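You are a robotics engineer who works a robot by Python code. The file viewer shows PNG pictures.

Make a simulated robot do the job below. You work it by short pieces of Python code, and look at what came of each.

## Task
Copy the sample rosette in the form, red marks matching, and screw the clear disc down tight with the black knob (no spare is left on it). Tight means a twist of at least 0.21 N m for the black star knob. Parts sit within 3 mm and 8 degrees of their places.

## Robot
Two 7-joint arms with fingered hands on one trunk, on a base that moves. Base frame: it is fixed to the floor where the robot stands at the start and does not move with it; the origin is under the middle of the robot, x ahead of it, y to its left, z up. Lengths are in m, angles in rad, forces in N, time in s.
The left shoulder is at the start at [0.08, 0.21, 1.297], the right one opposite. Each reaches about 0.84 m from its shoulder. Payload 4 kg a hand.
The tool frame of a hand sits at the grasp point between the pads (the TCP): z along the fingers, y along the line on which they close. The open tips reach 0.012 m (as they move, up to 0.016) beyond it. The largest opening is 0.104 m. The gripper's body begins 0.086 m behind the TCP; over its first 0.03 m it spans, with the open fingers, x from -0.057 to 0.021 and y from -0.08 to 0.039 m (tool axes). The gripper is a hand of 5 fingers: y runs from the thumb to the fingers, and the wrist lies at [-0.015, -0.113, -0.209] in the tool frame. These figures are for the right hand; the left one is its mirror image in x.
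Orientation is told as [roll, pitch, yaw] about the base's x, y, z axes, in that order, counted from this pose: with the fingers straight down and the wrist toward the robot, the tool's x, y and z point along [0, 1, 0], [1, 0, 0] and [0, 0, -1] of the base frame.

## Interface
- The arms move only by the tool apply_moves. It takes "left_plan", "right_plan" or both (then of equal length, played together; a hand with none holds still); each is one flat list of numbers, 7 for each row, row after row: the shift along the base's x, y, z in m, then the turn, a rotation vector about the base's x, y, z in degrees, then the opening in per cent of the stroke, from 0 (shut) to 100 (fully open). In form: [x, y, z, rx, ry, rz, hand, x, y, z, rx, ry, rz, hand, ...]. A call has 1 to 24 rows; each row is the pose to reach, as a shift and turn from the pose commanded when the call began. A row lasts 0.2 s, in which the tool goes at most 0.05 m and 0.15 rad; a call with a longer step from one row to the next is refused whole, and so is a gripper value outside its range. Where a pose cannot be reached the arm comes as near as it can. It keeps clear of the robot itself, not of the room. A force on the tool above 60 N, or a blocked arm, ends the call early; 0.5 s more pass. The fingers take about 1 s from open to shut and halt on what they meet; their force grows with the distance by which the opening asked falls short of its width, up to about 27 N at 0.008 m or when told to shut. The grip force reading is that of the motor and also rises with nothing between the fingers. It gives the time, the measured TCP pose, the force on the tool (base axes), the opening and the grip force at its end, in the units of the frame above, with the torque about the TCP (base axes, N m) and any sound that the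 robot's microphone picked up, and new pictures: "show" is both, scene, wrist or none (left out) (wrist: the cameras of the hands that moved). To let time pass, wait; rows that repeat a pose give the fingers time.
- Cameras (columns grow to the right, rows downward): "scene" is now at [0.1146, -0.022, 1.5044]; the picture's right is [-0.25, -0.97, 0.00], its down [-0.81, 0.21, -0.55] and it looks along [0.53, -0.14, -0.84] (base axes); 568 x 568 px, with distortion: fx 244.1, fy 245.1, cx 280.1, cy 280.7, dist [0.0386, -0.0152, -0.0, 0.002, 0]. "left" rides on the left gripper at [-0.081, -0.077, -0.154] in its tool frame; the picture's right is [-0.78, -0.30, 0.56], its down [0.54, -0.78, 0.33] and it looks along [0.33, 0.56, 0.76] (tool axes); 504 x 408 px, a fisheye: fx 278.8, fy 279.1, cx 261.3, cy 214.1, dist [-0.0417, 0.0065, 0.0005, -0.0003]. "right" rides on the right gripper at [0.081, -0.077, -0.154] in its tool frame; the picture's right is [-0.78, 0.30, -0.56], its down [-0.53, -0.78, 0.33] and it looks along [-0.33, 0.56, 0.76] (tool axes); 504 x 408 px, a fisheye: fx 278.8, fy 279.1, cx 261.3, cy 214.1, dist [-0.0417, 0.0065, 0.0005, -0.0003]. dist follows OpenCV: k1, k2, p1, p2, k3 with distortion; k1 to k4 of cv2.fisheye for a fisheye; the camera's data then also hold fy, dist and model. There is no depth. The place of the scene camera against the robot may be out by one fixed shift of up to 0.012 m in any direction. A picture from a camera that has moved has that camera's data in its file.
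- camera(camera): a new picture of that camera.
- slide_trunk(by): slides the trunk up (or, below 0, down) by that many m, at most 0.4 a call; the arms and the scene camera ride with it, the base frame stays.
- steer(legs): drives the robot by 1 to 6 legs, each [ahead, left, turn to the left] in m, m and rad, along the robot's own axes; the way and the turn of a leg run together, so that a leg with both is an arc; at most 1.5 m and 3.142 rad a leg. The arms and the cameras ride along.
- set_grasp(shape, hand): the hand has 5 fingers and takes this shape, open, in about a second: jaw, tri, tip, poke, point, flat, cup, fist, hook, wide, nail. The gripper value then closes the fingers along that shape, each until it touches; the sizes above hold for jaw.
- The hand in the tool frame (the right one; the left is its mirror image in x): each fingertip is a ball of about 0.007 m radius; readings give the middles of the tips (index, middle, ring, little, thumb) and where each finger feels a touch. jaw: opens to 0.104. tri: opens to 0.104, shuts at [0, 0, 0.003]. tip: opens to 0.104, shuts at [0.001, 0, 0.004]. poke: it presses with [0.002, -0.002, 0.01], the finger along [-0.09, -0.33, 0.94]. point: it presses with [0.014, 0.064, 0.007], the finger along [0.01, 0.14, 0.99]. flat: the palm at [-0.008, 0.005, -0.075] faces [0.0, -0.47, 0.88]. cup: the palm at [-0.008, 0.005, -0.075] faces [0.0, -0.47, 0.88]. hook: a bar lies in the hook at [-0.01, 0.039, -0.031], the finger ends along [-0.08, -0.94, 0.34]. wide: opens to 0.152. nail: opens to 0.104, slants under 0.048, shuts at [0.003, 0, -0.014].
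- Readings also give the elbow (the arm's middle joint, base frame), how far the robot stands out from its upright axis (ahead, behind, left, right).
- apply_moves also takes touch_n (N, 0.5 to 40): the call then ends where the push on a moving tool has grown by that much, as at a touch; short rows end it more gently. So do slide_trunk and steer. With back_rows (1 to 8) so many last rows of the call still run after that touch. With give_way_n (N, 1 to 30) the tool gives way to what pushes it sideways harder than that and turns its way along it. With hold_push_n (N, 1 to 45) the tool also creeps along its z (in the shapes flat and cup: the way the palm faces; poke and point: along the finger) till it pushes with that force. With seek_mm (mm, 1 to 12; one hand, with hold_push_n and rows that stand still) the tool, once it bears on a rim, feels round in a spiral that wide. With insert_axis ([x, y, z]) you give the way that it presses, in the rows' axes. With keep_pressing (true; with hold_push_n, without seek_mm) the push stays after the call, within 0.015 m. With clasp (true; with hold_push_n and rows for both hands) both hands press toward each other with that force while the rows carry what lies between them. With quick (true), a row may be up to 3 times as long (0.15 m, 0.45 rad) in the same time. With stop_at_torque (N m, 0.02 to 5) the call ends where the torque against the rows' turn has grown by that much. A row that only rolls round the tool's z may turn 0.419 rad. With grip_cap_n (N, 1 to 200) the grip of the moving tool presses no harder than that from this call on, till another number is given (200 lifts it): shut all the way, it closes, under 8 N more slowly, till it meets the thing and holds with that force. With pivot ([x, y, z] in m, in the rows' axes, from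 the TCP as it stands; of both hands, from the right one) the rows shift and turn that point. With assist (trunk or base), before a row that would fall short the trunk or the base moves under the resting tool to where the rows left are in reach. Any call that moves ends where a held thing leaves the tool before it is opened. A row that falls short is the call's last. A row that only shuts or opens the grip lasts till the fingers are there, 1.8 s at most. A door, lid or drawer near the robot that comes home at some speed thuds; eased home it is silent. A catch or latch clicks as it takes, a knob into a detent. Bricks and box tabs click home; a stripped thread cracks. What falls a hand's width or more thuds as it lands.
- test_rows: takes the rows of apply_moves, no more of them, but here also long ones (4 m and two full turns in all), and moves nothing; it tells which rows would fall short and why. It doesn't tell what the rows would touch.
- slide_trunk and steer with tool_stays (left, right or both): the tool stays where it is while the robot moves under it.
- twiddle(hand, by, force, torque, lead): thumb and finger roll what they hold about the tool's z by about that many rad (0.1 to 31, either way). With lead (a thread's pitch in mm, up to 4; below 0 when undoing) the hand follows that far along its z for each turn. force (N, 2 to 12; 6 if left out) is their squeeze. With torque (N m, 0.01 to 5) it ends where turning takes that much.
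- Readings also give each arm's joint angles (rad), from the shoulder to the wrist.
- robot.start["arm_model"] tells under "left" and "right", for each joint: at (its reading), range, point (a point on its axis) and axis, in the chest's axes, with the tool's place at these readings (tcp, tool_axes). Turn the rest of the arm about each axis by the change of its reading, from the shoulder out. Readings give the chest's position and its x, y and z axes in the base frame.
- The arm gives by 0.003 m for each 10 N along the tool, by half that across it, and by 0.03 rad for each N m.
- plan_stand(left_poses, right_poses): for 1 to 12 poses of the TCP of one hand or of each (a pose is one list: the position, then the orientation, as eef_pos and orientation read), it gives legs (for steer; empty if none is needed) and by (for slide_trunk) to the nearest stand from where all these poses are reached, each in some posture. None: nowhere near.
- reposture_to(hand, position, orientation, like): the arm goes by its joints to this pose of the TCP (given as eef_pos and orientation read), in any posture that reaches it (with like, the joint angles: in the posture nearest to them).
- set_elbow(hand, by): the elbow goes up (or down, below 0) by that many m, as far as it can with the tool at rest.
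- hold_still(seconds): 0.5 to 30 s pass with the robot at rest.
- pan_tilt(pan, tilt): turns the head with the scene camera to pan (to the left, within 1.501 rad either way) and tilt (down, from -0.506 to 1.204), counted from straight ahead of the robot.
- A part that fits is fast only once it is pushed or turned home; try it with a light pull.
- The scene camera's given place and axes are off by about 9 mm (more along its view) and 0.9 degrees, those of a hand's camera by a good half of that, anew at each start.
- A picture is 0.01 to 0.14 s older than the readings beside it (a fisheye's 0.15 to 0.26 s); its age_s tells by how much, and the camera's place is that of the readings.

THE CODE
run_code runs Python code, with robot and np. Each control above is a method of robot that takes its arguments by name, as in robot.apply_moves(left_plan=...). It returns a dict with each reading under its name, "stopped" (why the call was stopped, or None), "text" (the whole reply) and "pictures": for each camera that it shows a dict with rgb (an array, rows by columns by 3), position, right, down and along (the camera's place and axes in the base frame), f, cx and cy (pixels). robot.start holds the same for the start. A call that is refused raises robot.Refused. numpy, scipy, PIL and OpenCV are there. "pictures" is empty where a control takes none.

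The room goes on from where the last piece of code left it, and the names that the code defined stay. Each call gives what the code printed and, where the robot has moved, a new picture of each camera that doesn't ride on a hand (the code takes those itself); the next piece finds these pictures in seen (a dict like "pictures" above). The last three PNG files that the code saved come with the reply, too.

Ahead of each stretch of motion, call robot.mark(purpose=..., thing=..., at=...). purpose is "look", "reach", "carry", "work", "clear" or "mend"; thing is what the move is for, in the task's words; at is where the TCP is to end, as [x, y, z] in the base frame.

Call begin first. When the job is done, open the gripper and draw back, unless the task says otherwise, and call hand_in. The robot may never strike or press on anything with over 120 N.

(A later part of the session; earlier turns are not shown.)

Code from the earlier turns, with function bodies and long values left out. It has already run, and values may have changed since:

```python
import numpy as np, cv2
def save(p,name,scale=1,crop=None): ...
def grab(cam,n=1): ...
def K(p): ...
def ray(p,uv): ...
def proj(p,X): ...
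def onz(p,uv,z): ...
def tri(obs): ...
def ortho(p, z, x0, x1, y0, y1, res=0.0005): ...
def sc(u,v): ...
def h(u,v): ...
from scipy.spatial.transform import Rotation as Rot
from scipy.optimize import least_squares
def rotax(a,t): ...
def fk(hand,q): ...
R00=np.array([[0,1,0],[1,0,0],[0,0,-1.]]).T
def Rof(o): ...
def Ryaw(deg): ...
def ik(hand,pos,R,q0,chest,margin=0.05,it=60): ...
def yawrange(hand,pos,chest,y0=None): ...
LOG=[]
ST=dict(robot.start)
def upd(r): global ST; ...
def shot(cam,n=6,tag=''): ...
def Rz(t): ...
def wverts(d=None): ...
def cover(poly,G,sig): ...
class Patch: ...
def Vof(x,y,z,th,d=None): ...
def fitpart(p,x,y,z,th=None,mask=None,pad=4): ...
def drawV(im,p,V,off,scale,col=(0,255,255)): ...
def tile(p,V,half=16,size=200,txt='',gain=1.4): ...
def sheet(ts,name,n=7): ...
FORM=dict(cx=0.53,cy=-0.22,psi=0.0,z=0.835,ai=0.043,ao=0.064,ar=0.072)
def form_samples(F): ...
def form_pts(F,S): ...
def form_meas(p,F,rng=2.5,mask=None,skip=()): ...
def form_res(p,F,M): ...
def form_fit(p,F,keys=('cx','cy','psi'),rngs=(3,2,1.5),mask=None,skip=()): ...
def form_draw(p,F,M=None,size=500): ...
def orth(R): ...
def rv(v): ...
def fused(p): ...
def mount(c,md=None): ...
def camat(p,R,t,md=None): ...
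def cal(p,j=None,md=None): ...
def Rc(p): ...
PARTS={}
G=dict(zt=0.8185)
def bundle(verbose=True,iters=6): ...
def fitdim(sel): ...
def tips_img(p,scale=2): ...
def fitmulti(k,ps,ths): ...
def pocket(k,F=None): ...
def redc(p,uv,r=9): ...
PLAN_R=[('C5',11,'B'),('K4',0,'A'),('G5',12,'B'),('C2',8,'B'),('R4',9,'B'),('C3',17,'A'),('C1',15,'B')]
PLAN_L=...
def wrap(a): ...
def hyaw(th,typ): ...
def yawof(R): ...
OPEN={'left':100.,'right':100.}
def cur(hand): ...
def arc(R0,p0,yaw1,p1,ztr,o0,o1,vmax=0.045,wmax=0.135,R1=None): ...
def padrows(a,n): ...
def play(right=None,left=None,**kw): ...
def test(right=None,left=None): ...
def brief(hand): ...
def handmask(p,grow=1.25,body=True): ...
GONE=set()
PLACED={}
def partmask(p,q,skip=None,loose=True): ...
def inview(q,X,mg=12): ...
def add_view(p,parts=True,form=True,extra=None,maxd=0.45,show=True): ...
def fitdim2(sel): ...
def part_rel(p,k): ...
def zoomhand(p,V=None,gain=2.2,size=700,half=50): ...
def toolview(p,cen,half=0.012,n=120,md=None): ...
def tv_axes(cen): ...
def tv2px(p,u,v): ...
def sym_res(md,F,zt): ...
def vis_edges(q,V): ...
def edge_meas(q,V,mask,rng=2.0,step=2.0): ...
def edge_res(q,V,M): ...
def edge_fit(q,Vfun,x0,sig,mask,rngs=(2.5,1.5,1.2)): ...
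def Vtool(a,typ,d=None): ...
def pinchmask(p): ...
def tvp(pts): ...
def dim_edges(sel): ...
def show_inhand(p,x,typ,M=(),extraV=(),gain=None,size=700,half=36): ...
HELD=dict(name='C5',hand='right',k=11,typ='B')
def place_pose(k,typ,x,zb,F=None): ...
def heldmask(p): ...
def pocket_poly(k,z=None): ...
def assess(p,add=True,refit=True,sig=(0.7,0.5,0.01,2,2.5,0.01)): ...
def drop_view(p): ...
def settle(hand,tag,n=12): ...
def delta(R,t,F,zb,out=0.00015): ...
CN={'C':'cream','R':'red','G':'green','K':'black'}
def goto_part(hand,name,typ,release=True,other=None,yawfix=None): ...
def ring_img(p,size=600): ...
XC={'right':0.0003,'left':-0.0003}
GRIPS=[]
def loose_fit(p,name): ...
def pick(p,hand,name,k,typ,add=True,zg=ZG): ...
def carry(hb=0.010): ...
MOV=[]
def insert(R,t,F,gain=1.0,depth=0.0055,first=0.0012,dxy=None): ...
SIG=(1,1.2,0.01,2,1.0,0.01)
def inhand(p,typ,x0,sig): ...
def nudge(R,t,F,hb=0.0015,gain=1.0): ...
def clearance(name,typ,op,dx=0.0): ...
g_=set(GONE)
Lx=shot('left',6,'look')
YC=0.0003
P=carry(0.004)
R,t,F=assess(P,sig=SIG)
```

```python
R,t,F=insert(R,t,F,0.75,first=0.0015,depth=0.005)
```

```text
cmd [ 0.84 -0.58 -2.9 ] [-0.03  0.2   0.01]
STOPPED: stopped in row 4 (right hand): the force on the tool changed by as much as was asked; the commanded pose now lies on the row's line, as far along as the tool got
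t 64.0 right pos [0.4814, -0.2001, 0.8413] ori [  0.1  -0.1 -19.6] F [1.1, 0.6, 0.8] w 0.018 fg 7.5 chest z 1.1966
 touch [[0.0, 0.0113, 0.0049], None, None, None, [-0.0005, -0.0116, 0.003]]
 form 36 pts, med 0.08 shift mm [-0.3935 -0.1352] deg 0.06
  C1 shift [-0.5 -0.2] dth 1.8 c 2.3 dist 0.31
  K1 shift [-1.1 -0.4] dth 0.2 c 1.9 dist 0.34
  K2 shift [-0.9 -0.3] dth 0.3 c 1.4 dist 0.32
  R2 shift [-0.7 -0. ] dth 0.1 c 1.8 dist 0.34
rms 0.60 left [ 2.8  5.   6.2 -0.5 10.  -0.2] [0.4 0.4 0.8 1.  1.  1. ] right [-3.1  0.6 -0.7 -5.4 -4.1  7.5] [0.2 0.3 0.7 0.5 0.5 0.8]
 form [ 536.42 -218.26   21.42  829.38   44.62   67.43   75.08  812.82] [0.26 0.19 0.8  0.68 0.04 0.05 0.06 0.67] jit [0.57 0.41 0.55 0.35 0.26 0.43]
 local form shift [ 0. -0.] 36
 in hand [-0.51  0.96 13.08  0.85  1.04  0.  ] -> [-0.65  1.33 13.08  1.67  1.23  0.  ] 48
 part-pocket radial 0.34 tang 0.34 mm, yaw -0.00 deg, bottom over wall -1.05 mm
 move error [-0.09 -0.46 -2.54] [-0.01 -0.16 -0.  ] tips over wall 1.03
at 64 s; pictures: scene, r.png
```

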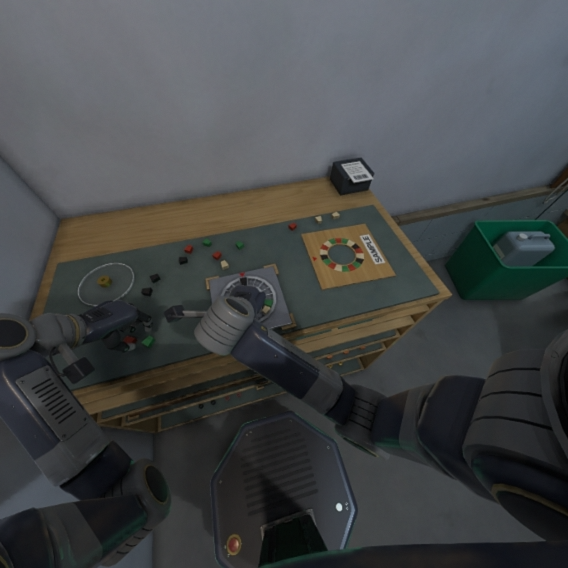

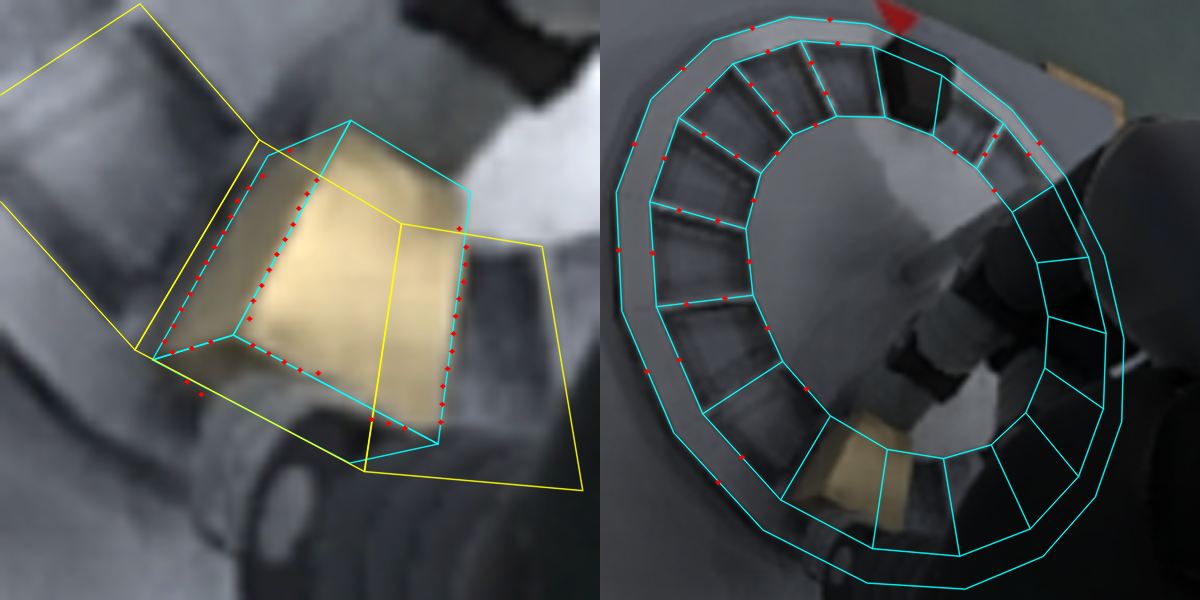

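```python
def ease(drad,dtan,dz=0.002,force=3.0):
    hd=HELD['hand'];a=pocket(HELD['k'])[1];d=Rz(a)[:2,:2]@np.array([drad,dtan])*1e-3;t0=cal(LOG[-1])['Tc'][1]
    play(**{hd:[[*d,0,0,0,0,0],[*d,-dz,0,0,0,0]]},touch_n=force)
    p=settle(hd,'in pocket %d'%HELD['k']) if not ST['stopped'] else shot(hd,12,'in pocket %d'%HELD['k']);brief(hd)
    R2,t2,F2=assess(p,refit=False,sig=(1,1,0.01,2,0.7,0.01));print(' moved',((t2-t0)*1e3).round(2),'tips over wall %.2f'%((t2[2]-0.011-FORM['z'])*1e3));return R2,t2,F2
R,t,F=ease(-0.5,-0.2)
```

```text
STOPPED: stopped in row 2 (right hand): the force on the tool changed by as much as was asked; the commanded pose now lies on the row's line, as far along as the tool got
t 65.2 right pos [0.4819, -0.1999, 0.8415] ori [  0.2  -0.1 -19.6] F [0.2, 0.3, -0.3] w 0.0175 fg 6.6 chest z 1.1966
 form 34 pts, med 0.06 shift mm [-0.4196 -0.0999] deg 0.07
  C1 shift [-0.4 -0.1] dth 2.0 c 2.3 dist 0.31
  K1 shift [-0.8 -0.3] dth 0.0 c 1.9 dist 0.34
  K2 shift [-0.6 -0.1] dth -0.0 c 1.5 dist 0.32
  R2 shift [-0.5 -0. ] dth 0.4 c 1.8 dist 0.34
rms 0.60 left [ 2.7  5.   6.2 -0.5 10.  -0.2] [0.4 0.4 0.8 1.  1.  0.9] right [-3.1  0.6 -0.7 -5.4 -4.1  7.5] [0.2 0.3 0.7 0.5 0.5 0.8]
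 form [ 536.38 -218.26   21.49  829.38   44.62   67.43   75.08  812.82] [0.25 0.19 0.8  0.68 0.04 0.05 0.06 0.67] jit [0.56 0.4  0.54 0.34 0.25 0.43]
 local form shift [-0.01 -0.  ] 34
 in hand [-0.51  0.96 13.08  0.85  1.04  0.  ] -> [-0.46  0.27 13.08  3.3   0.71  0.  ] 43
 part-pocket radial -0.16 tang -0.04 mm, yaw -0.00 deg, bottom over wall -0.91 mm
 moved [0.55 0.19 0.14] tips over wall 1.17
at 65 s; pictures: scene, r.png
```

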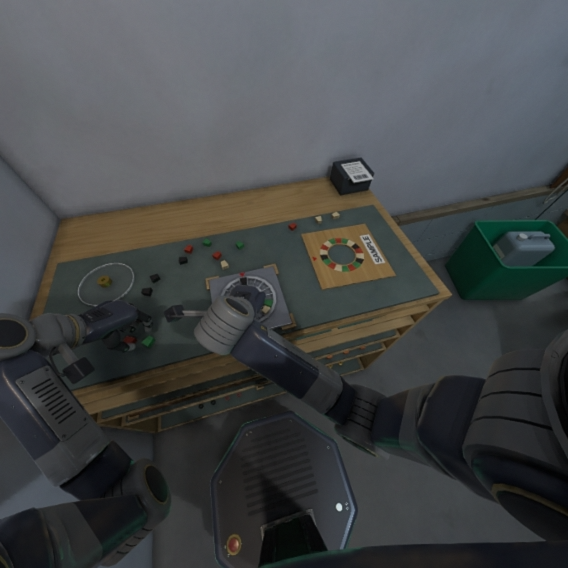

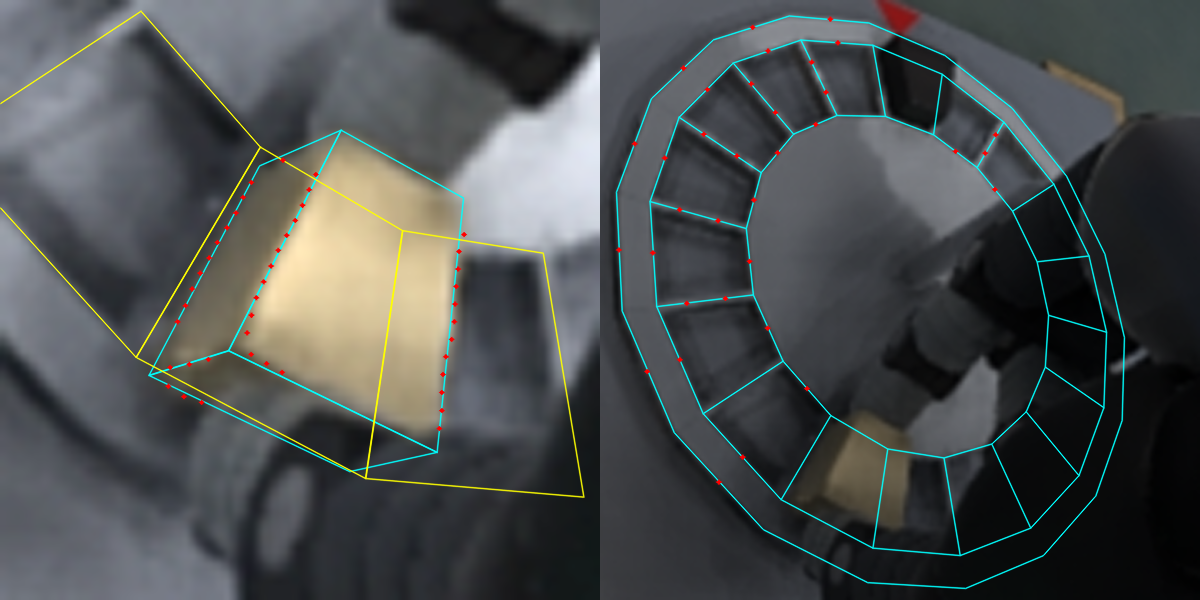

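```python
Lx=shot('left',12,'look');q=cal(Lx)
F_,M,e=form_fit(q,FORM,keys=('cx','cy'),mask=partmask(Lx,q),rngs=(2,1.2));print(len(M),e,F_['cx']-FORM['cx'],F_['cy']-FORM['cy'])
def crop_at(p,X,half,size,gain=1.6):
    q=cal(p);c=np.round(proj(q,X)[0]).astype(int);off=c-half
    im=cv2.copyMakeBorder(p['rgb'],200,200,200,200,cv2.BORDER_CONSTANT)[off[1]+200:off[1]+200+2*half,off[0]+200:off[0]+200+2*half]
    return cv2.resize(np.clip(im*float(gain),0,255).astype(np.uint8),(size,size),interpolation=cv2.INTER_CUBIC),off,size/(2*half)
xy,a=pocket(8,F_);im,off,s=crop_at(Lx,np.r_[xy,FORM['z']+0.006],24,720,2.0);im2=im.copy()
drawV(im2,q,Vof(*xy,FORM['z'],a),off,s)
cv2.polylines(im2,[np.round(((proj(q,pocket_poly(8)+[F_['cx']-FORM['cx'],F_['cy']-FORM['cy'],0])-off+.5)*s-.5)*16).astype(np.int32)],True,(255,255,0),1,cv2.LINE_AA,4)
save(np.hstack([im,im2]),'l.png')
```

```text
41 0.16765024038809864 0.00041438238659086135 3.2093202630756323e-05
at 65 s; pictures: l.png
```

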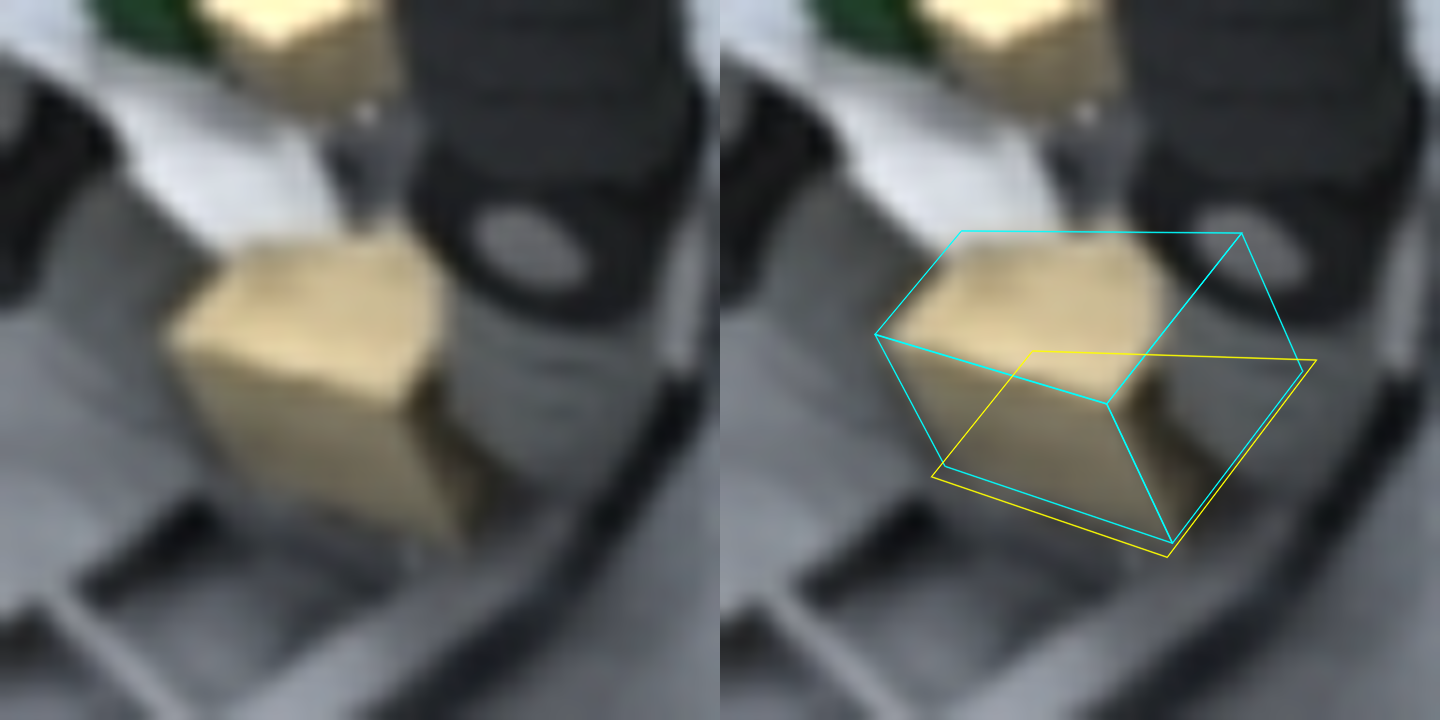

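```python
def localize(p,mask,rngs=(3,1.5,1.2)):
    j=np.zeros(6);sg=np.array([.0008]*3+[.001]*3)
    for rg in rngs:
        M=form_meas(cal(p,j),FORM,rg,mask)
        def f(a):
            e=form_res(cal(p,a*sg),FORM,M)/0.2;return np.r_[np.sign(e)*np.sqrt(2*np.log1p(e*e/2)),a]
        j=least_squares(f,j/sg).x*sg
    p['j']=j;return len(M),np.median(np.abs(form_res(cal(p),FORM,M)))
def capsule_mask(q,segs):
    m=np.zeros(q['rgb'].shape[:2],np.uint8)
    for A,B,r0,r1 in segs:
        for s in np.linspace(0,1,12):
            X=A*(1-s)+B*s
            if (X-q['position'])@q['along']<0.02: continue
            uv=proj(q,X)[0];rad=(r0*(1-s)+r1*s)/np.linalg.norm(X-q['position'])*q['f']*1.03;cv2.circle(m,tuple(np.round(uv*16).astype(int).tolist()),int(rad*16),1,-1,8,4)
    return m>0
def finger_segs(R,t,hand,st):
    f=np.array(st[hand+'_fingertips']);T=lambda v:t+R@np.array(v);yi=f[0][1]+0.001;yt=f[4][1]-0.001
    return {'i':[(T([0,yi,0.004]),T([0,yi+0.008,-0.01]),0.0075,0.0085),(T([0,yi+0.008,-0.01]),T([0,0.035,-0.04]),0.0085,0.010),(T([0,0.035,-0.04]),T([0,0.025,-0.09]),0.012,0.02)],
            't':[(T([0,yt,0.003]),T([0,yt-0.004,-0.012]),0.008,0.010),(T([0,yt-0.004,-0.012]),T([0,-0.035,-0.05]),0.010,0.013),(T([0,-0.035,-0.05]),T([0,-0.03,-0.1]),0.015,0.03)]}
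def stereo(p,ps=None,sig=(1.5,1.5,1.2,2.5,1.5,1.0),show='l.png'):
    hd=HELD['hand'];oc='left' if hd=='right' else 'right';typ=HELD['typ'];ps=ps or shot(oc,12,'side')
    q=cal(p);R,t=q['Tc'];Vw=lambda a:Vtool(a,typ)@R.T+t;segs=finger_segs(R,t,hd,p['st']);qs=cal(ps,np.zeros(6))
    hm=np.zeros((408,504),np.uint8);cv2.fillPoly(hm,[np.round(cv2.convexHull(proj(qs,Vw(HELD['x'])).astype(np.float32))).astype(np.int32)],1)
    n,e=localize(ps,handmask(ps)|partmask(ps,qs)|capsule_mask(qs,segs['i']+segs['t'])|(hm>0));qs=cal(ps);c=Vw(HELD['x']).mean(0)
    near=[s for k in 'it' for s in segs[k] if np.linalg.norm(segs[k][0][0]-qs['position'])<np.linalg.norm(c-qs['position'])+0.008]
    ms=capsule_mask(qs,near)|handmask(ps);m0=pinchmask(p)
    for k in PLACED:
        V=Vof(*pocket(k)[0],FORM['z']-0.005,pocket(k)[1])
        for qq,mm in ((qs,ms),(q,m0)):
            if np.linalg.norm((V.mean(0)-qq['position'])[:2])<np.linalg.norm((c-qq['position'])[:2]) and np.linalg.norm(V.mean(0)-c)<0.045 and c[2]<FORM['z']+0.014:
                z=np.zeros((408,504),np.uint8);cv2.fillPoly(z,[np.round(cv2.convexHull(proj(qq,V).astype(np.float32))).astype(np.int32)],1);mm|=z>0
    x0=HELD['x'].copy();x=x0.copy()
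    for rg in (2,1.3,1.1):
        M0=edge_meas(q,Vw(x),m0,rg);M1=edge_meas(qs,Vw(x),ms,rg,1.5)
        def f(a):
            V=Vw(a);e=np.r_[edge_res(q,V,M0),edge_res(qs,V,M1) if M1 else []]/0.3;return np.r_[np.sign(e)*np.sqrt(np.log1p(e*e)),(a-x0)/np.array(sig)*0.7]
        r=least_squares(f,x);x=r.x
    sd=np.sqrt(np.diag(np.linalg.inv(r.jac.T@r.jac)));V=Vw(x);b=V[:4].mean(0);xy,a=pocket(HELD['k']);u=V[0]+V[1]-V[2]-V[3]
    print(' stereo',x.round(2),'sd z %.2f'%sd[2],'pts',len(M0),len(M1),'side form',n,round(e,2));print('  part-pocket radial %.2f tang %.2f mm, yaw %.2f deg, bottom over wall %.2f mm'%(*(Rz(-a)[:2,:2]@(b[:2]-xy)*1e3),np.degrees(wrap(np.arctan2(u[1],u[0])-a)),(b[2]-FORM['z'])*1e3))
    ims=[]
    for pp,qq,M,half in ((p,q,M0,32),(ps,qs,M1,22)):
        im,off,s=crop_at(pp,c,half,560,1.9);drawV(im,qq,V,off,s);cv2.polylines(im,[np.round(((proj(qq,pocket_poly(HELD['k']))-off+.5)*s-.5)*16).astype(np.int32)],True,(255,255,0),1,cv2.LINE_AA,4)
        for m in M: cv2.circle(im,tuple(np.round(((m[2]-off+.5)*s-.5)*16).astype(int).tolist()),32,(255,0,0),-1,cv2.LINE_AA,4)
        ims.append(im)
    save(np.hstack(ims),show);return x
Pc=[p for p in LOG if p['cam']=='right'][-1]
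xs=stereo(Pc,Lx)
```

```text
stereo [-0.07 -0.16 12.21  2.18  0.86  1.89] sd z 0.31 pts 45 17 side form 38 0.14
  part-pocket radial 1.29 tang -0.47 mm, yaw 1.34 deg, bottom over wall -0.04 mm
at 65 s; pictures: l.png
```

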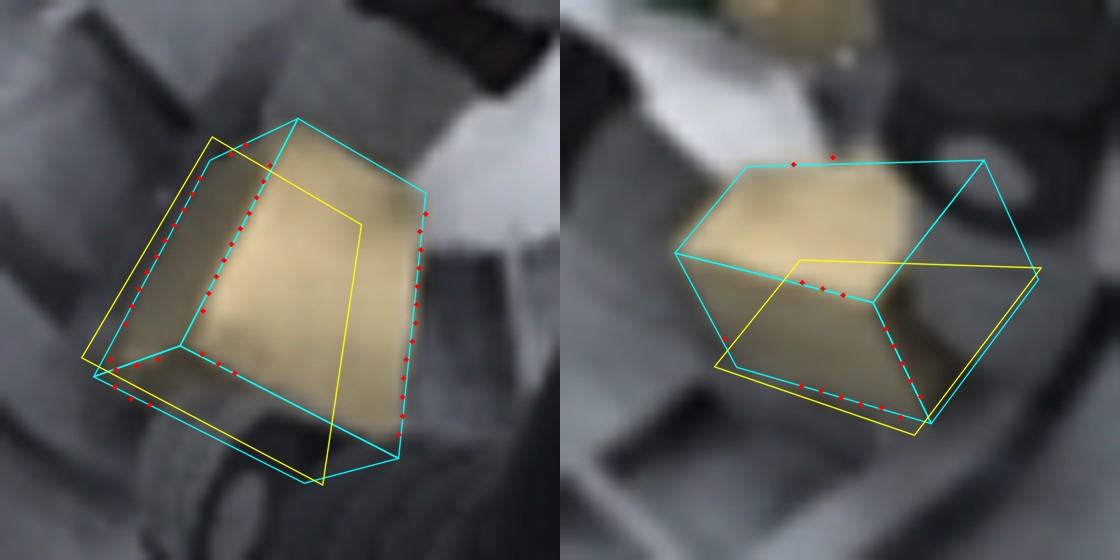

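```python
HELD['x']=xs
a=pocket(8)[1];d=Rz(a)[:2,:2]@np.array([-0.85,0.3])*1e-3
robot.mark(purpose='mend',thing='cream part resting on the rim of its pocket',at=(t+[*d,-0.001]).round(4).tolist())
play(right=[[*d*0.3,0.001,0,0,-0.4,0],[*d,0.001,0,0,-0.8,0]])
P=settle('right','low');print(localize(P,handmask(P)|heldmask(P)|partmask(P,cal(P))));xs=stereo(P)
```

```text
(36, np.float64(0.045901334911937194))
 stereo [ 0.11 -0.29 12.22  1.93  1.2   1.77] sd z 0.24 pts 45 31 side form 38 0.13
  part-pocket radial 0.93 tang -0.50 mm, yaw 0.52 deg, bottom over wall 0.64 mm
at 66 s; pictures: scene, l.png
```

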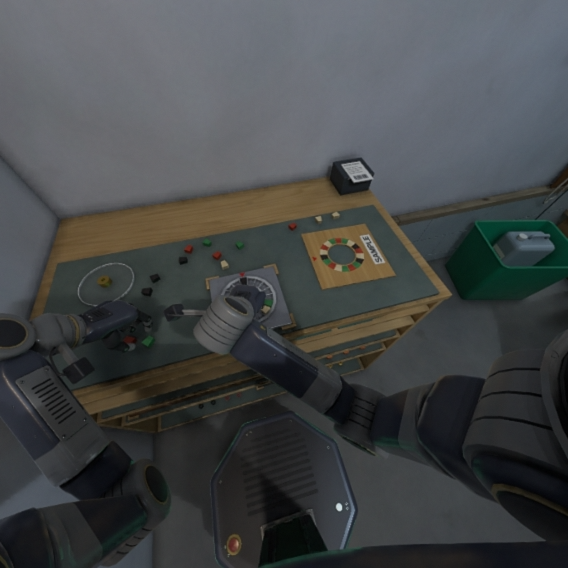

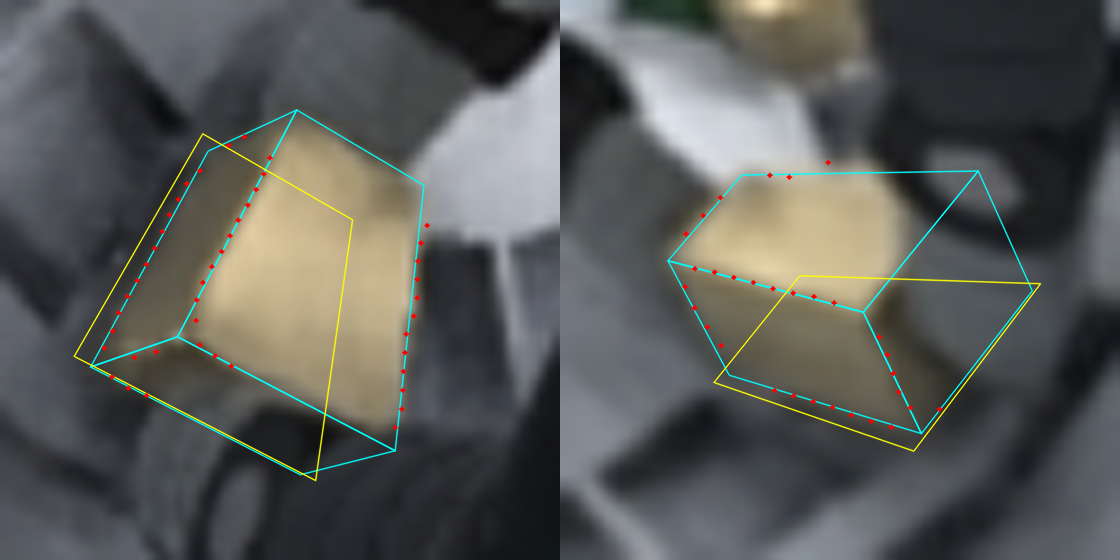

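```python
HELD['x']=xs
def look_in(tag):
    hd=HELD['hand'];p=settle(hd,tag) if not ST['stopped'] else shot(hd,12,tag);brief(hd)
    print(' own form',localize(p,handmask(p)|heldmask(p)|partmask(p,cal(p))));return p
def insert(p,gain=1.0,depth=0.005,first=0.0012,out=0.0):
    hd=HELD['hand'];R,t=cal(p)['Tc'];d,Rd=delta(R,t,FORM,FORM['z']+first,out);d[:2]*=gain;print(' cmd',(d*1e3).round(2),Rd.round(2))
    robot.mark(purpose='carry',thing=CN[HELD['name'][0]]+' part into its pocket',at=(t+d-[0,0,first+0.003]).round(4).tolist())
    n=3;rows=[[*d,*Rd,0]]+[[d[0],d[1],d[2]-(first+depth)*i/n,*Rd,0] for i in range(1,n+1)]
    if d[2]<-0.004: rows=[[d[0],d[1],d[2]*0.3,*Rd,0]]+rows
    play(**{hd:rows},touch_n=2);p=look_in('in pocket %d'%HELD['k']);R2,t2=cal(p)['Tc']
    er=np.degrees(Rot.from_matrix(R2@(rv(np.radians(Rd))@R).T).as_rotvec());print(' move error',((t2-t-d)*1e3).round(2),er.round(2),'tips over wall %.2f'%((t2[2]-0.011-FORM['z'])*1e3));MOV.append((hd,d,Rd,t2-t-d,er))
    stereo(p,sig=(1,1,0.5,2,1.5,1.0));return p
P=insert(P,0.95,first=0.0006)
```

```text
cmd [ 0.7  -0.75 -0.04] [ 0.05  0.1  -0.5 ]
STOPPED: stopped in row 4 (right hand): the force on the tool changed by as much as was asked; the commanded pose now lies on the row's line, as far along as the tool got
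t 67.4 right pos [0.4836, -0.2013, 0.8417] ori [ -0.1   0.  -20.6] F [-0.7, -0.3, -0.2] w 0.0186 fg 6.6 chest z 1.1965
 own form (36, np.float64(0.05345408668409879))
 move error [ 0.09 -0.25 -0.91] [-0.07 -0.    0.06] tips over wall 0.90
 stereo [ 0.22 -0.34 12.23 -0.24  2.21  1.71] sd z 0.25 pts 46 32 side form 38 0.15
  part-pocket radial -0.09 tang -0.08 mm, yaw -2.08 deg, bottom over wall -0.32 mm
at 67 s; pictures: scene, l.png
```

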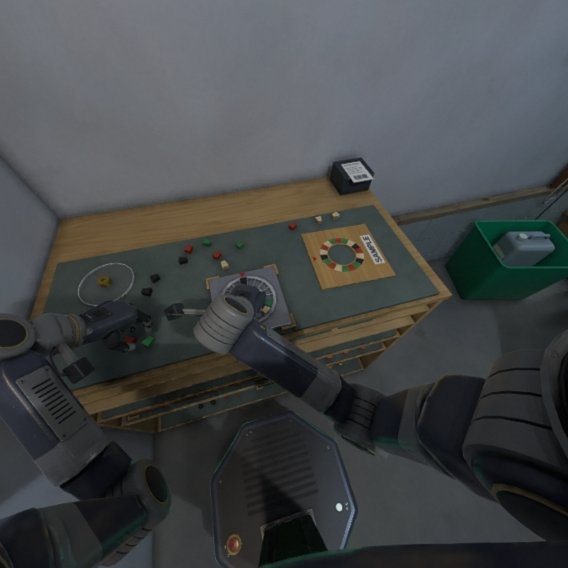

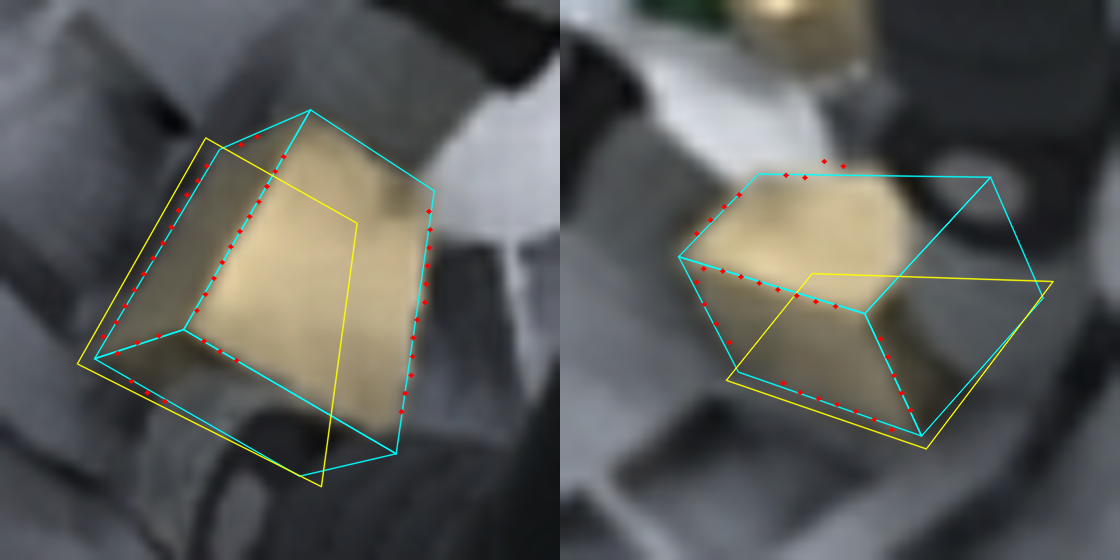

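```python
def seat_check(p,k,z0=None):
    """height and offset of the part in pocket k from both cameras"""
    out=[]
    xy,a=pocket(k);views=[]
    for pp in p:
        q=cal(pp);m=handmask(pp)|partmask(pp,q,k,loose=False)
        views.append((pp,q,m))
    ims=[]
    for (pp,q,m),half in zip(views,(32,22)):
        im,off,s=crop_at(pp,np.r_[xy,FORM['z']+0.004],half,560,1.9);V=Vof(*xy,FORM['z']-0.005,a)
        cv2.polylines(im,[np.round(((proj(q,V[4:])-off+.5)*s-.5)*16).astype(np.int32)],True,(0,255,255),1,cv2.LINE_AA,4);ims.append(im)
    save(np.hstack(ims),'l.png')
play(right=[[0,0,0,0,0,1.3,0],[0,0,0,0,0,1.3,28]])
P=settle('right','released');localize(P,handmask(P)|heldmask(P)|partmask(P,cal(P)));Lx=shot('left',8,'side');Lx['j']=[p for p in LOG if p['cam']=='left' and 'j' in p][-1]['j'];seat_check([P,Lx],8)
```

```text
at 69 s; pictures: scene, l.png
```

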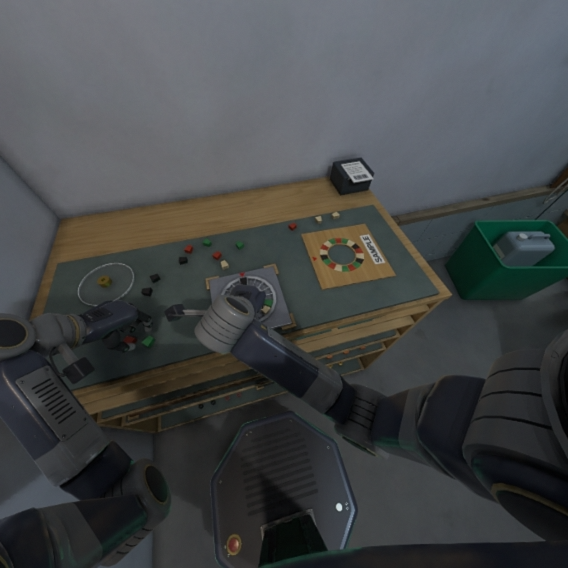

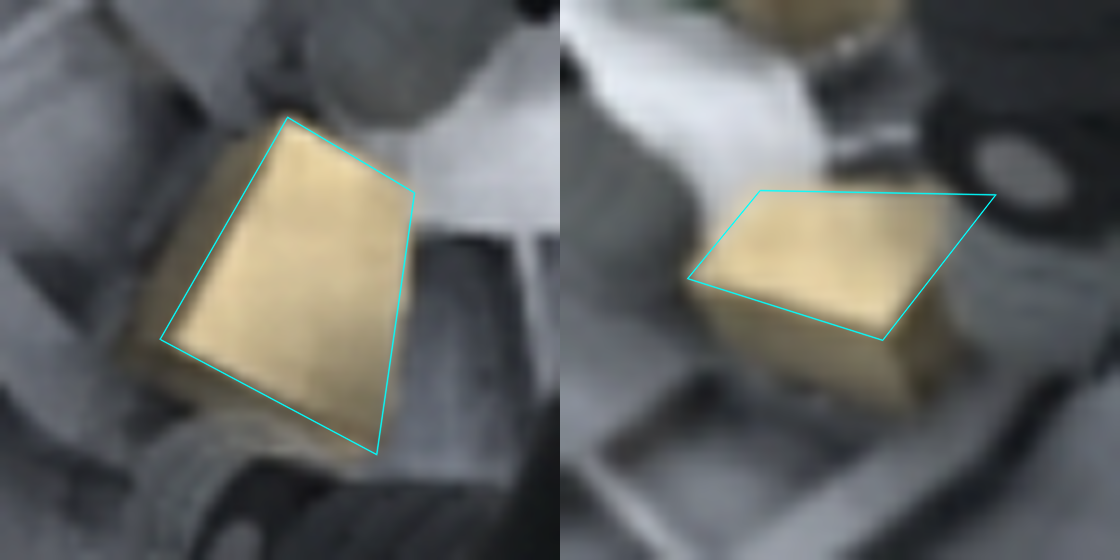

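```python
PLACED[8]='C2';ZG=0.0146;OPK=31.
def pick(p,hand,name,k,typ,add=True):
    zg=ZG
    if add: add_view(p,maxd=0.30,form=False)
    xy,th,R,t,a=loose_fit(p,name);dpos=np.linalg.norm(xy-PARTS[name]['xy']);print(' loose',name,xy,'th %.1f'%np.degrees(th),'edge corr',a.round(2),'vs map %.1f mm'%(dpos*1e3))
    t1=tile(cal(p),Vof(*xy,G['zt'],th),24,400,name,2.0);save(t1,'s.png')
    assert dpos<0.006 and abs(wrap(th-PARTS[name]['th']))<0.2
    R1=Rz(hyaw(th,typ))@R00;tgt=np.r_[xy-R1[:2,1]*YC-R1[:2,0]*XC[hand],G['zt']+zg];d=tgt-t;Rd=np.degrees(Rot.from_matrix(R1@R.T).as_rotvec())
    robot.mark(purpose='reach',thing=CN[name[0]]+' part',at=tgt.round(4).tolist());o=OPEN[hand]
    rows=[[*d[:2]*0.9,d[2]*0.45,*Rd*0.9,o],[*d[:2],d[2]*0.85,*Rd,o],[*d,*Rd,o],[*d,*Rd,0]]
    r=play(**{hand:rows},grip_cap_n=7);g=settle(hand,'grip '+name,12);brief(hand);print(' touch',ST.get(hand+'_touch'))
    HELD.update(name=name,hand=hand,k=k,typ=typ);GONE.add(name)
    z=((fused(g)[1][2]*3+tgt[2]-0.0004)/4-G['zt'])*1e3
    x,M,sd=inhand(g,typ,[0,0.3,z,0,0,0],[2,1,0.01,4,0.01,0.01]);HELD['x']=x;GRIPS.append((hand,name,typ,x.copy()));print(' in hand',x.round(2),len(M),'landing err',((fused(g)[1]-tgt)*1e3).round(1))
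    save(np.hstack([t1,show_inhand(g,x,typ,M,size=400)]),'s.png')
    assert 0.016<ST[hand+'_grip_width']<0.023 and abs(x[0])<3.5 and abs(x[3])<8
    HELD['x'][3]*=0.4;return g
def over(hb=None):
    k=HELD['k'];hb=hb or (0.0105 if ((k+1)%18 in PLACED or (k-1)%18 in PLACED) else 0.004)
    p=carry(hb);R,t,F=assess(p,sig=SIG);print('landing',((t-HELD['tp'])*1e3).round(2));return p
P=goto_part('right','R4','B',release=False)
```

```text
t 73.5 right pos [0.7833, -0.4124, 0.8488] ori [ -0.1   0.2 -65.8] F [0.3, -0.9, -0.5] w 0.0337 fg 0.1 chest z 1.1968
at 73 s; pictures: scene
```

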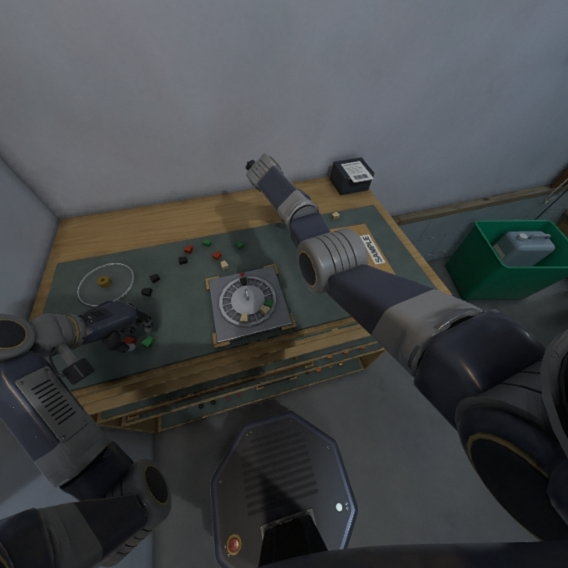

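```python
Lx=shot('left',10,'look');print(localize(Lx,handmask(Lx)|partmask(Lx,cal(Lx))));save(ring_img(Lx,800),'l.png')
xy,th,R,t,a=loose_fit(P,'R4');print(xy,PARTS['R4'],np.degrees(th));save(zoomhand(P,[Vof(*xy,G['zt'],th)]),'r.png')
```

```text
(47, np.float64(0.1093990474245505))
[ 0.7821 -0.4141] {'xy': array([ 0.7824, -0.4131]), 'th': np.float64(1.9879300180215413)} 115.06934531453687
at 73 s; pictures: l.png, r.png
```

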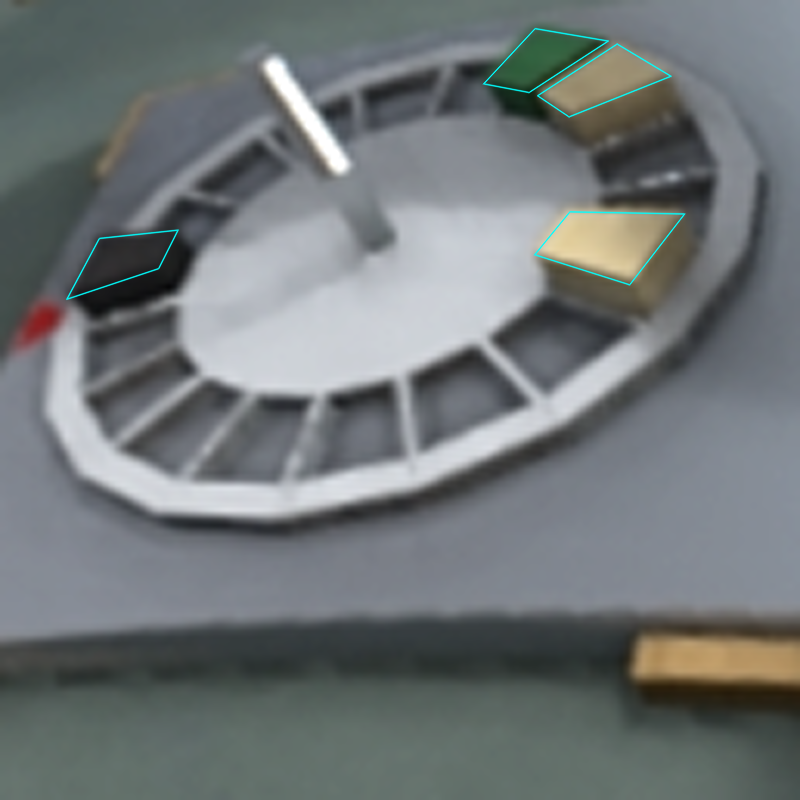

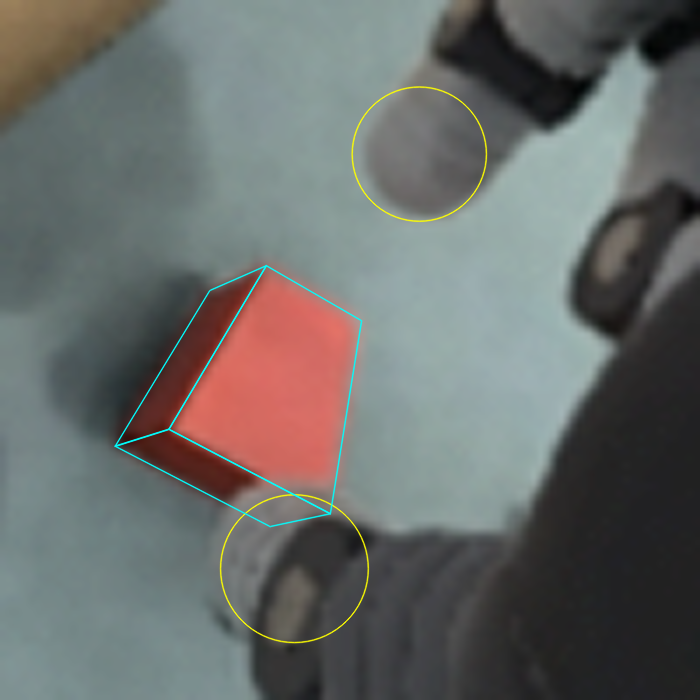

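```python
g=pick(P,'right','R4',9,'B');P=over();xs=stereo(P)
```

```text
R4 shift [-0.2 -1.2] dth 1.1 c 2.4 dist 0.22
 loose R4 [ 0.7821 -0.4141] th 115.1 edge corr [-0.02  0.09  0.02] vs map 1.1 mm
t 76.1 right pos [0.7813, -0.4136, 0.8289] ori [  0.   -0.1 -65.1] F [-0.8, 0.1, 0.1] w 0.018 fg 6.4 chest z 1.1968
 touch [[0.0, 0.0131, 0.004], None, None, None, [-0.0001, -0.0092, 0.0031]]
 in hand [ 0.67  1.34 14.95  0.59 -0.    0.  ] 38 landing err [-0.1 -0.8  0.6]
t 80.3 right pos [0.4777, -0.2195, 0.8543] ori [0.  0.3 0.9] F [0.0, 0.7, 0.4] w 0.019 fg 7.1 chest z 1.1964
 form 35 pts, med 0.11 shift mm [-0.727   0.2145] deg -0.04
  C1 shift [-1.5  0.3] dth 1.8 c 2.3 dist 0.33
  K3 shift [-2.1 -0.4] dth -0.9 c 2.3 dist 0.36
rms 0.59 left [ 2.8  4.9  6.2 -0.5  9.9  0. ] [0.4 0.4 0.8 1.  1.  0.9] right [-3.1  0.5 -0.7 -5.4 -4.2  7.8] [0.2 0.3 0.7 0.5 0.5 0.8]
 form [ 536.3  -218.3    21.2   829.37   44.63   67.43   75.09  812.81] [0.24 0.18 0.77 0.68 0.04 0.05 0.06 0.67] jit [0.56 0.4  0.53 0.33 0.25 0.41]
 local form shift [0.01 0.  ] 35
 in hand [ 0.67  1.34 14.95  0.24 -0.    0.  ] -> [ 0.89  1.82 14.95  0.07 -0.28  0.  ] 50
 part-pocket radial -0.20 tang -0.77 mm, yaw -0.19 deg, bottom over wall 10.61 mm
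landing [-0.29  0.56  0.11]
 stereo [ 0.86  1.49 14.85 -1.37  1.32  2.55] sd z 0.17 pts 51 26 side form 40 0.13
  part-pocket radial 0.56 tang -1.02 mm, yaw -1.59 deg, bottom over wall 10.73 mm
at 80 s; pictures: scene, s.png, r.png, l.png
```

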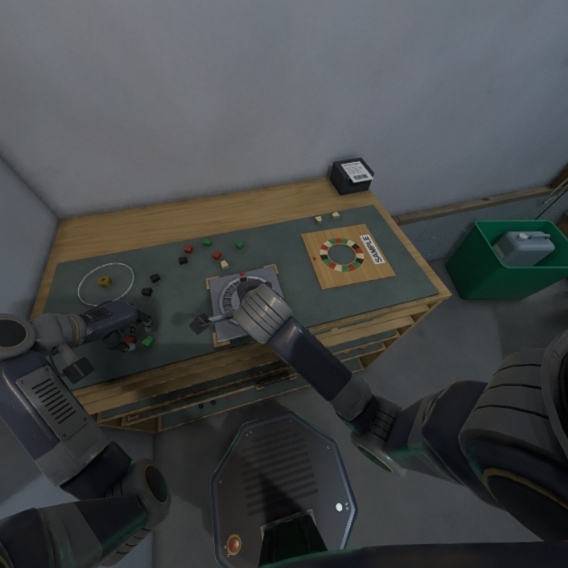

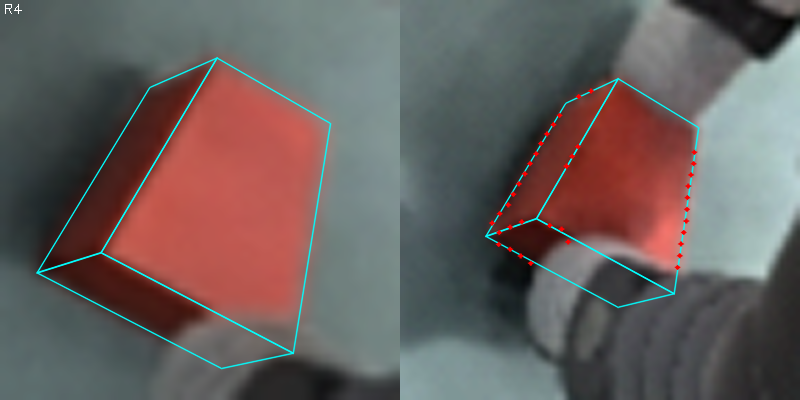

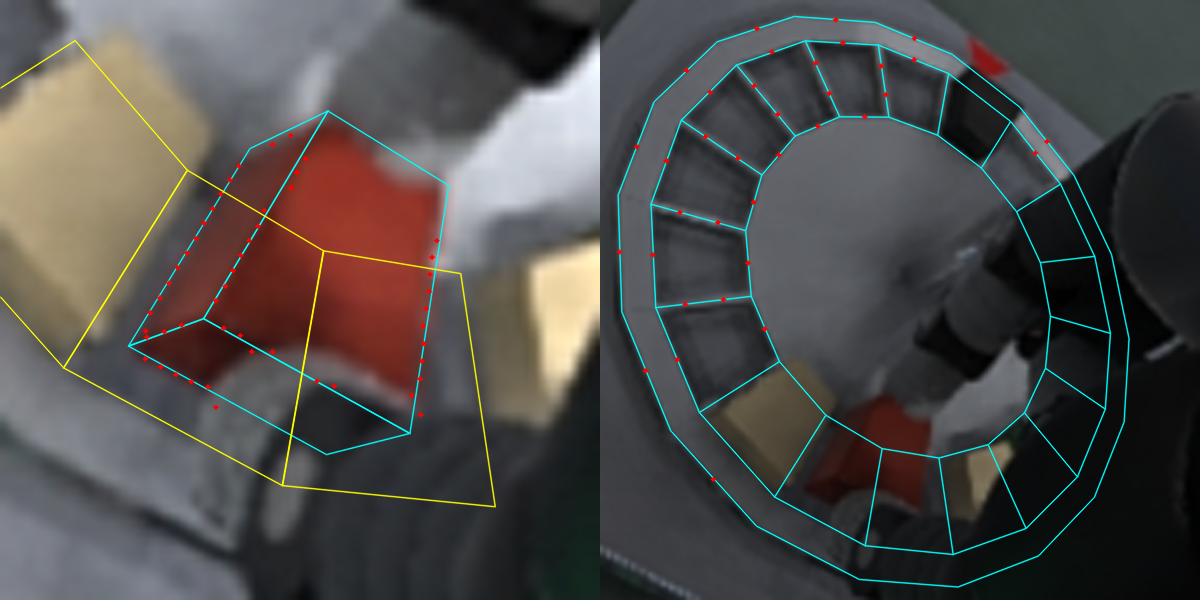

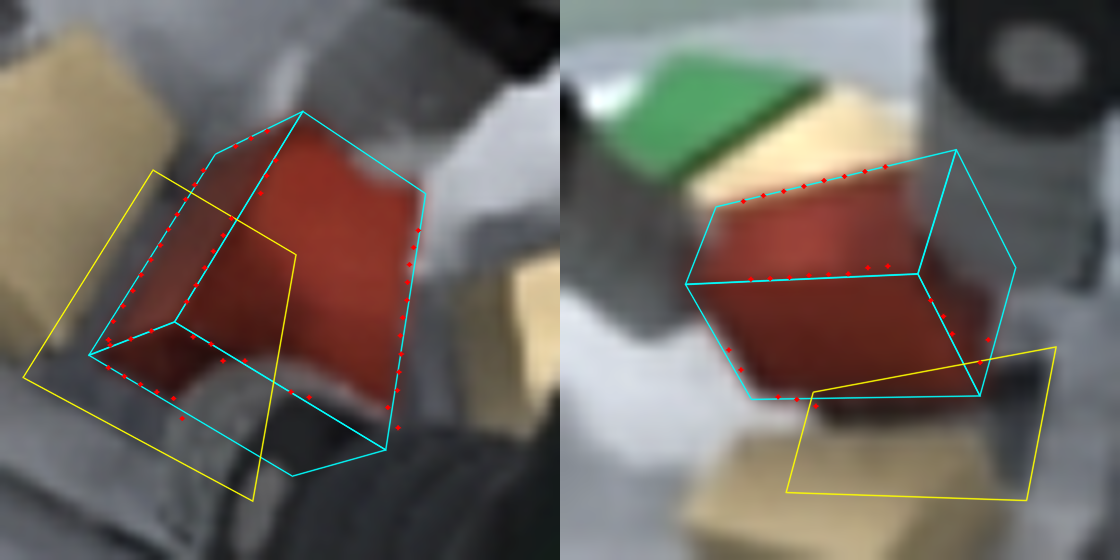

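```python
def report(p):
    R,t=cal(p)['Tc'];V=Vtool(HELD['x'],HELD['typ'])@R.T+t;b=V[:4].mean(0);xy,a=pocket(HELD['k']);u=V[0]+V[1]-V[2]-V[3];e=Rz(-a)[:2,:2]@(b[:2]-xy)*1e3
    print(' => radial %.2f tang %.2f mm, yaw %.2f deg, bottom over wall %.2f mm'%(*e,np.degrees(wrap(np.arctan2(u[1],u[0])-a)),(b[2]-FORM['z'])*1e3));return e,(b[2]-FORM['z'])*1e3
def sink(p,gain=0.85,hb=0.0018):
    hd=HELD['hand'];R,t=cal(p)['Tc'];d,Rd=delta(R,t,FORM,FORM['z']+hb,0.0);d[:2]*=gain;print(' cmd',(d*1e3).round(2),Rd.round(2))
    robot.mark(purpose='carry',thing=CN[HELD['name'][0]]+' part into its pocket',at=(t+d-[0,0,hb+0.003]).round(4).tolist())
    rows=[[*d,*Rd,0]] if d[2]>-0.005 else [[d[0],d[1],d[2]*0.3,*Rd,0],[*d,*Rd,0]]
    play(**{hd:rows},touch_n=2);p=look_in('low pocket %d'%HELD['k']);R2,t2=cal(p)['Tc']
    er=np.degrees(Rot.from_matrix(R2@(rv(np.radians(Rd))@R).T).as_rotvec());print(' move error',((t2-t-d)*1e3).round(2),er.round(2));MOV.append((hd,d,Rd,t2-t-d,er));report(p);return p
xs[3]=-0.7;xs[4]=0.6;HELD['x']=xs
P=sink(P);xs=stereo(P,sig=(0.5,0.5,0.3,1,0.7,0.7))
```

```text
cmd [ 0.44 -0.76 -8.93] [-0.02 -0.31  0.96]
t 81.6 right pos [0.4801, -0.2218, 0.8455] ori [ 0.2 -0.3  2.1] F [0.6, 0.4, 0.0] w 0.019 fg 7.0 chest z 1.1964
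 own form (33, np.float64(0.0489071250938911))
 move error [ 0.22 -0.25 -0.33] [ 0.27 -0.29  0.09]
 => radial -0.22 tang 0.05 mm, yaw 0.11 deg, bottom over wall 1.48 mm
 stereo [ 1.29  1.66 14.5   0.43  0.97  2.52] sd z 0.20 pts 36 19 side form 38 0.13
  part-pocket radial -0.38 tang -0.45 mm, yaw 1.25 deg, bottom over wall 1.83 mm
at 82 s; pictures: scene, l.png
```

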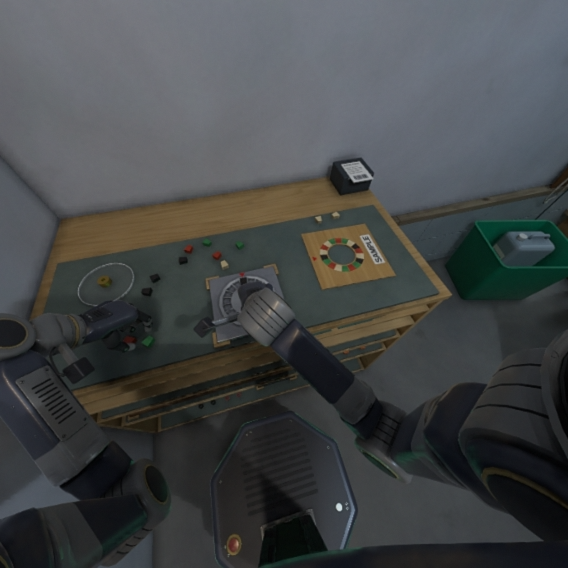

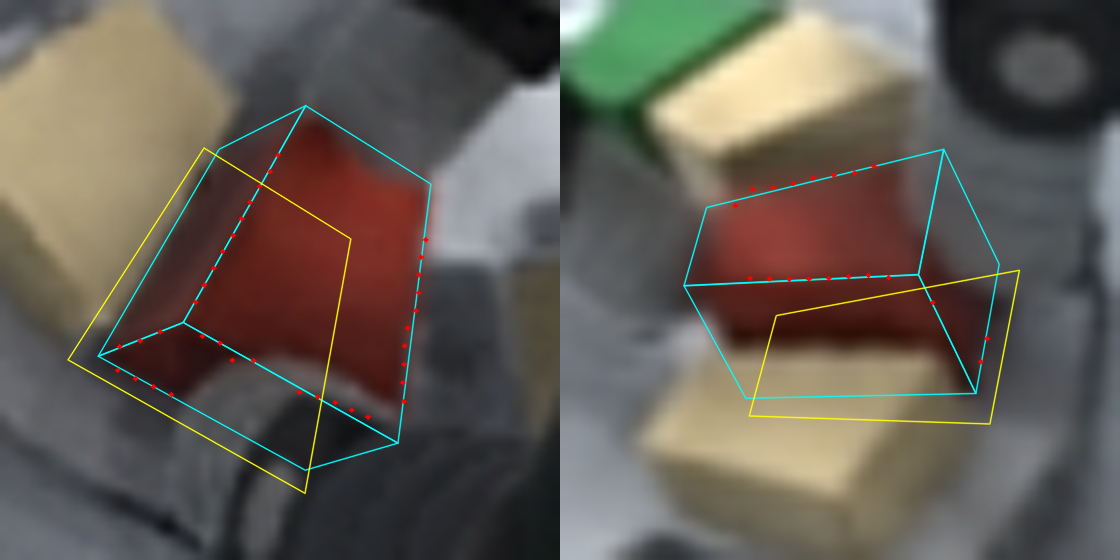

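```python
HELD['x']=(HELD['x']+xs)/2
P=insert(P,0.6,first=0.001,depth=0.006)
```

```text
cmd [-0.14 -0.07 -0.64] [-0.27  0.29 -0.65]
STOPPED: stopped in row 4 (right hand): the force on the tool changed by as much as was asked; the commanded pose now lies on the row's line, as far along as the tool got
t 83.1 right pos [0.4781, -0.2225, 0.8417] ori [-0.2 -0.2  1.5] F [1.2, 1.0, 2.0] w 0.0194 fg 6.8 chest z 1.1964
 own form (34, np.float64(0.06173581541533334))
 move error [-0.08 -0.2  -4.49] [-0.2  -0.17  0.13] tips over wall 0.18
 stereo [ 1.5   1.6  14.05  1.91  2.46 -1.08] sd z 0.26 pts 35 14 side form 39 0.13
  part-pocket radial -0.70 tang -0.52 mm, yaw 2.16 deg, bottom over wall -2.87 mm
at 83 s; pictures: scene, l.png
```

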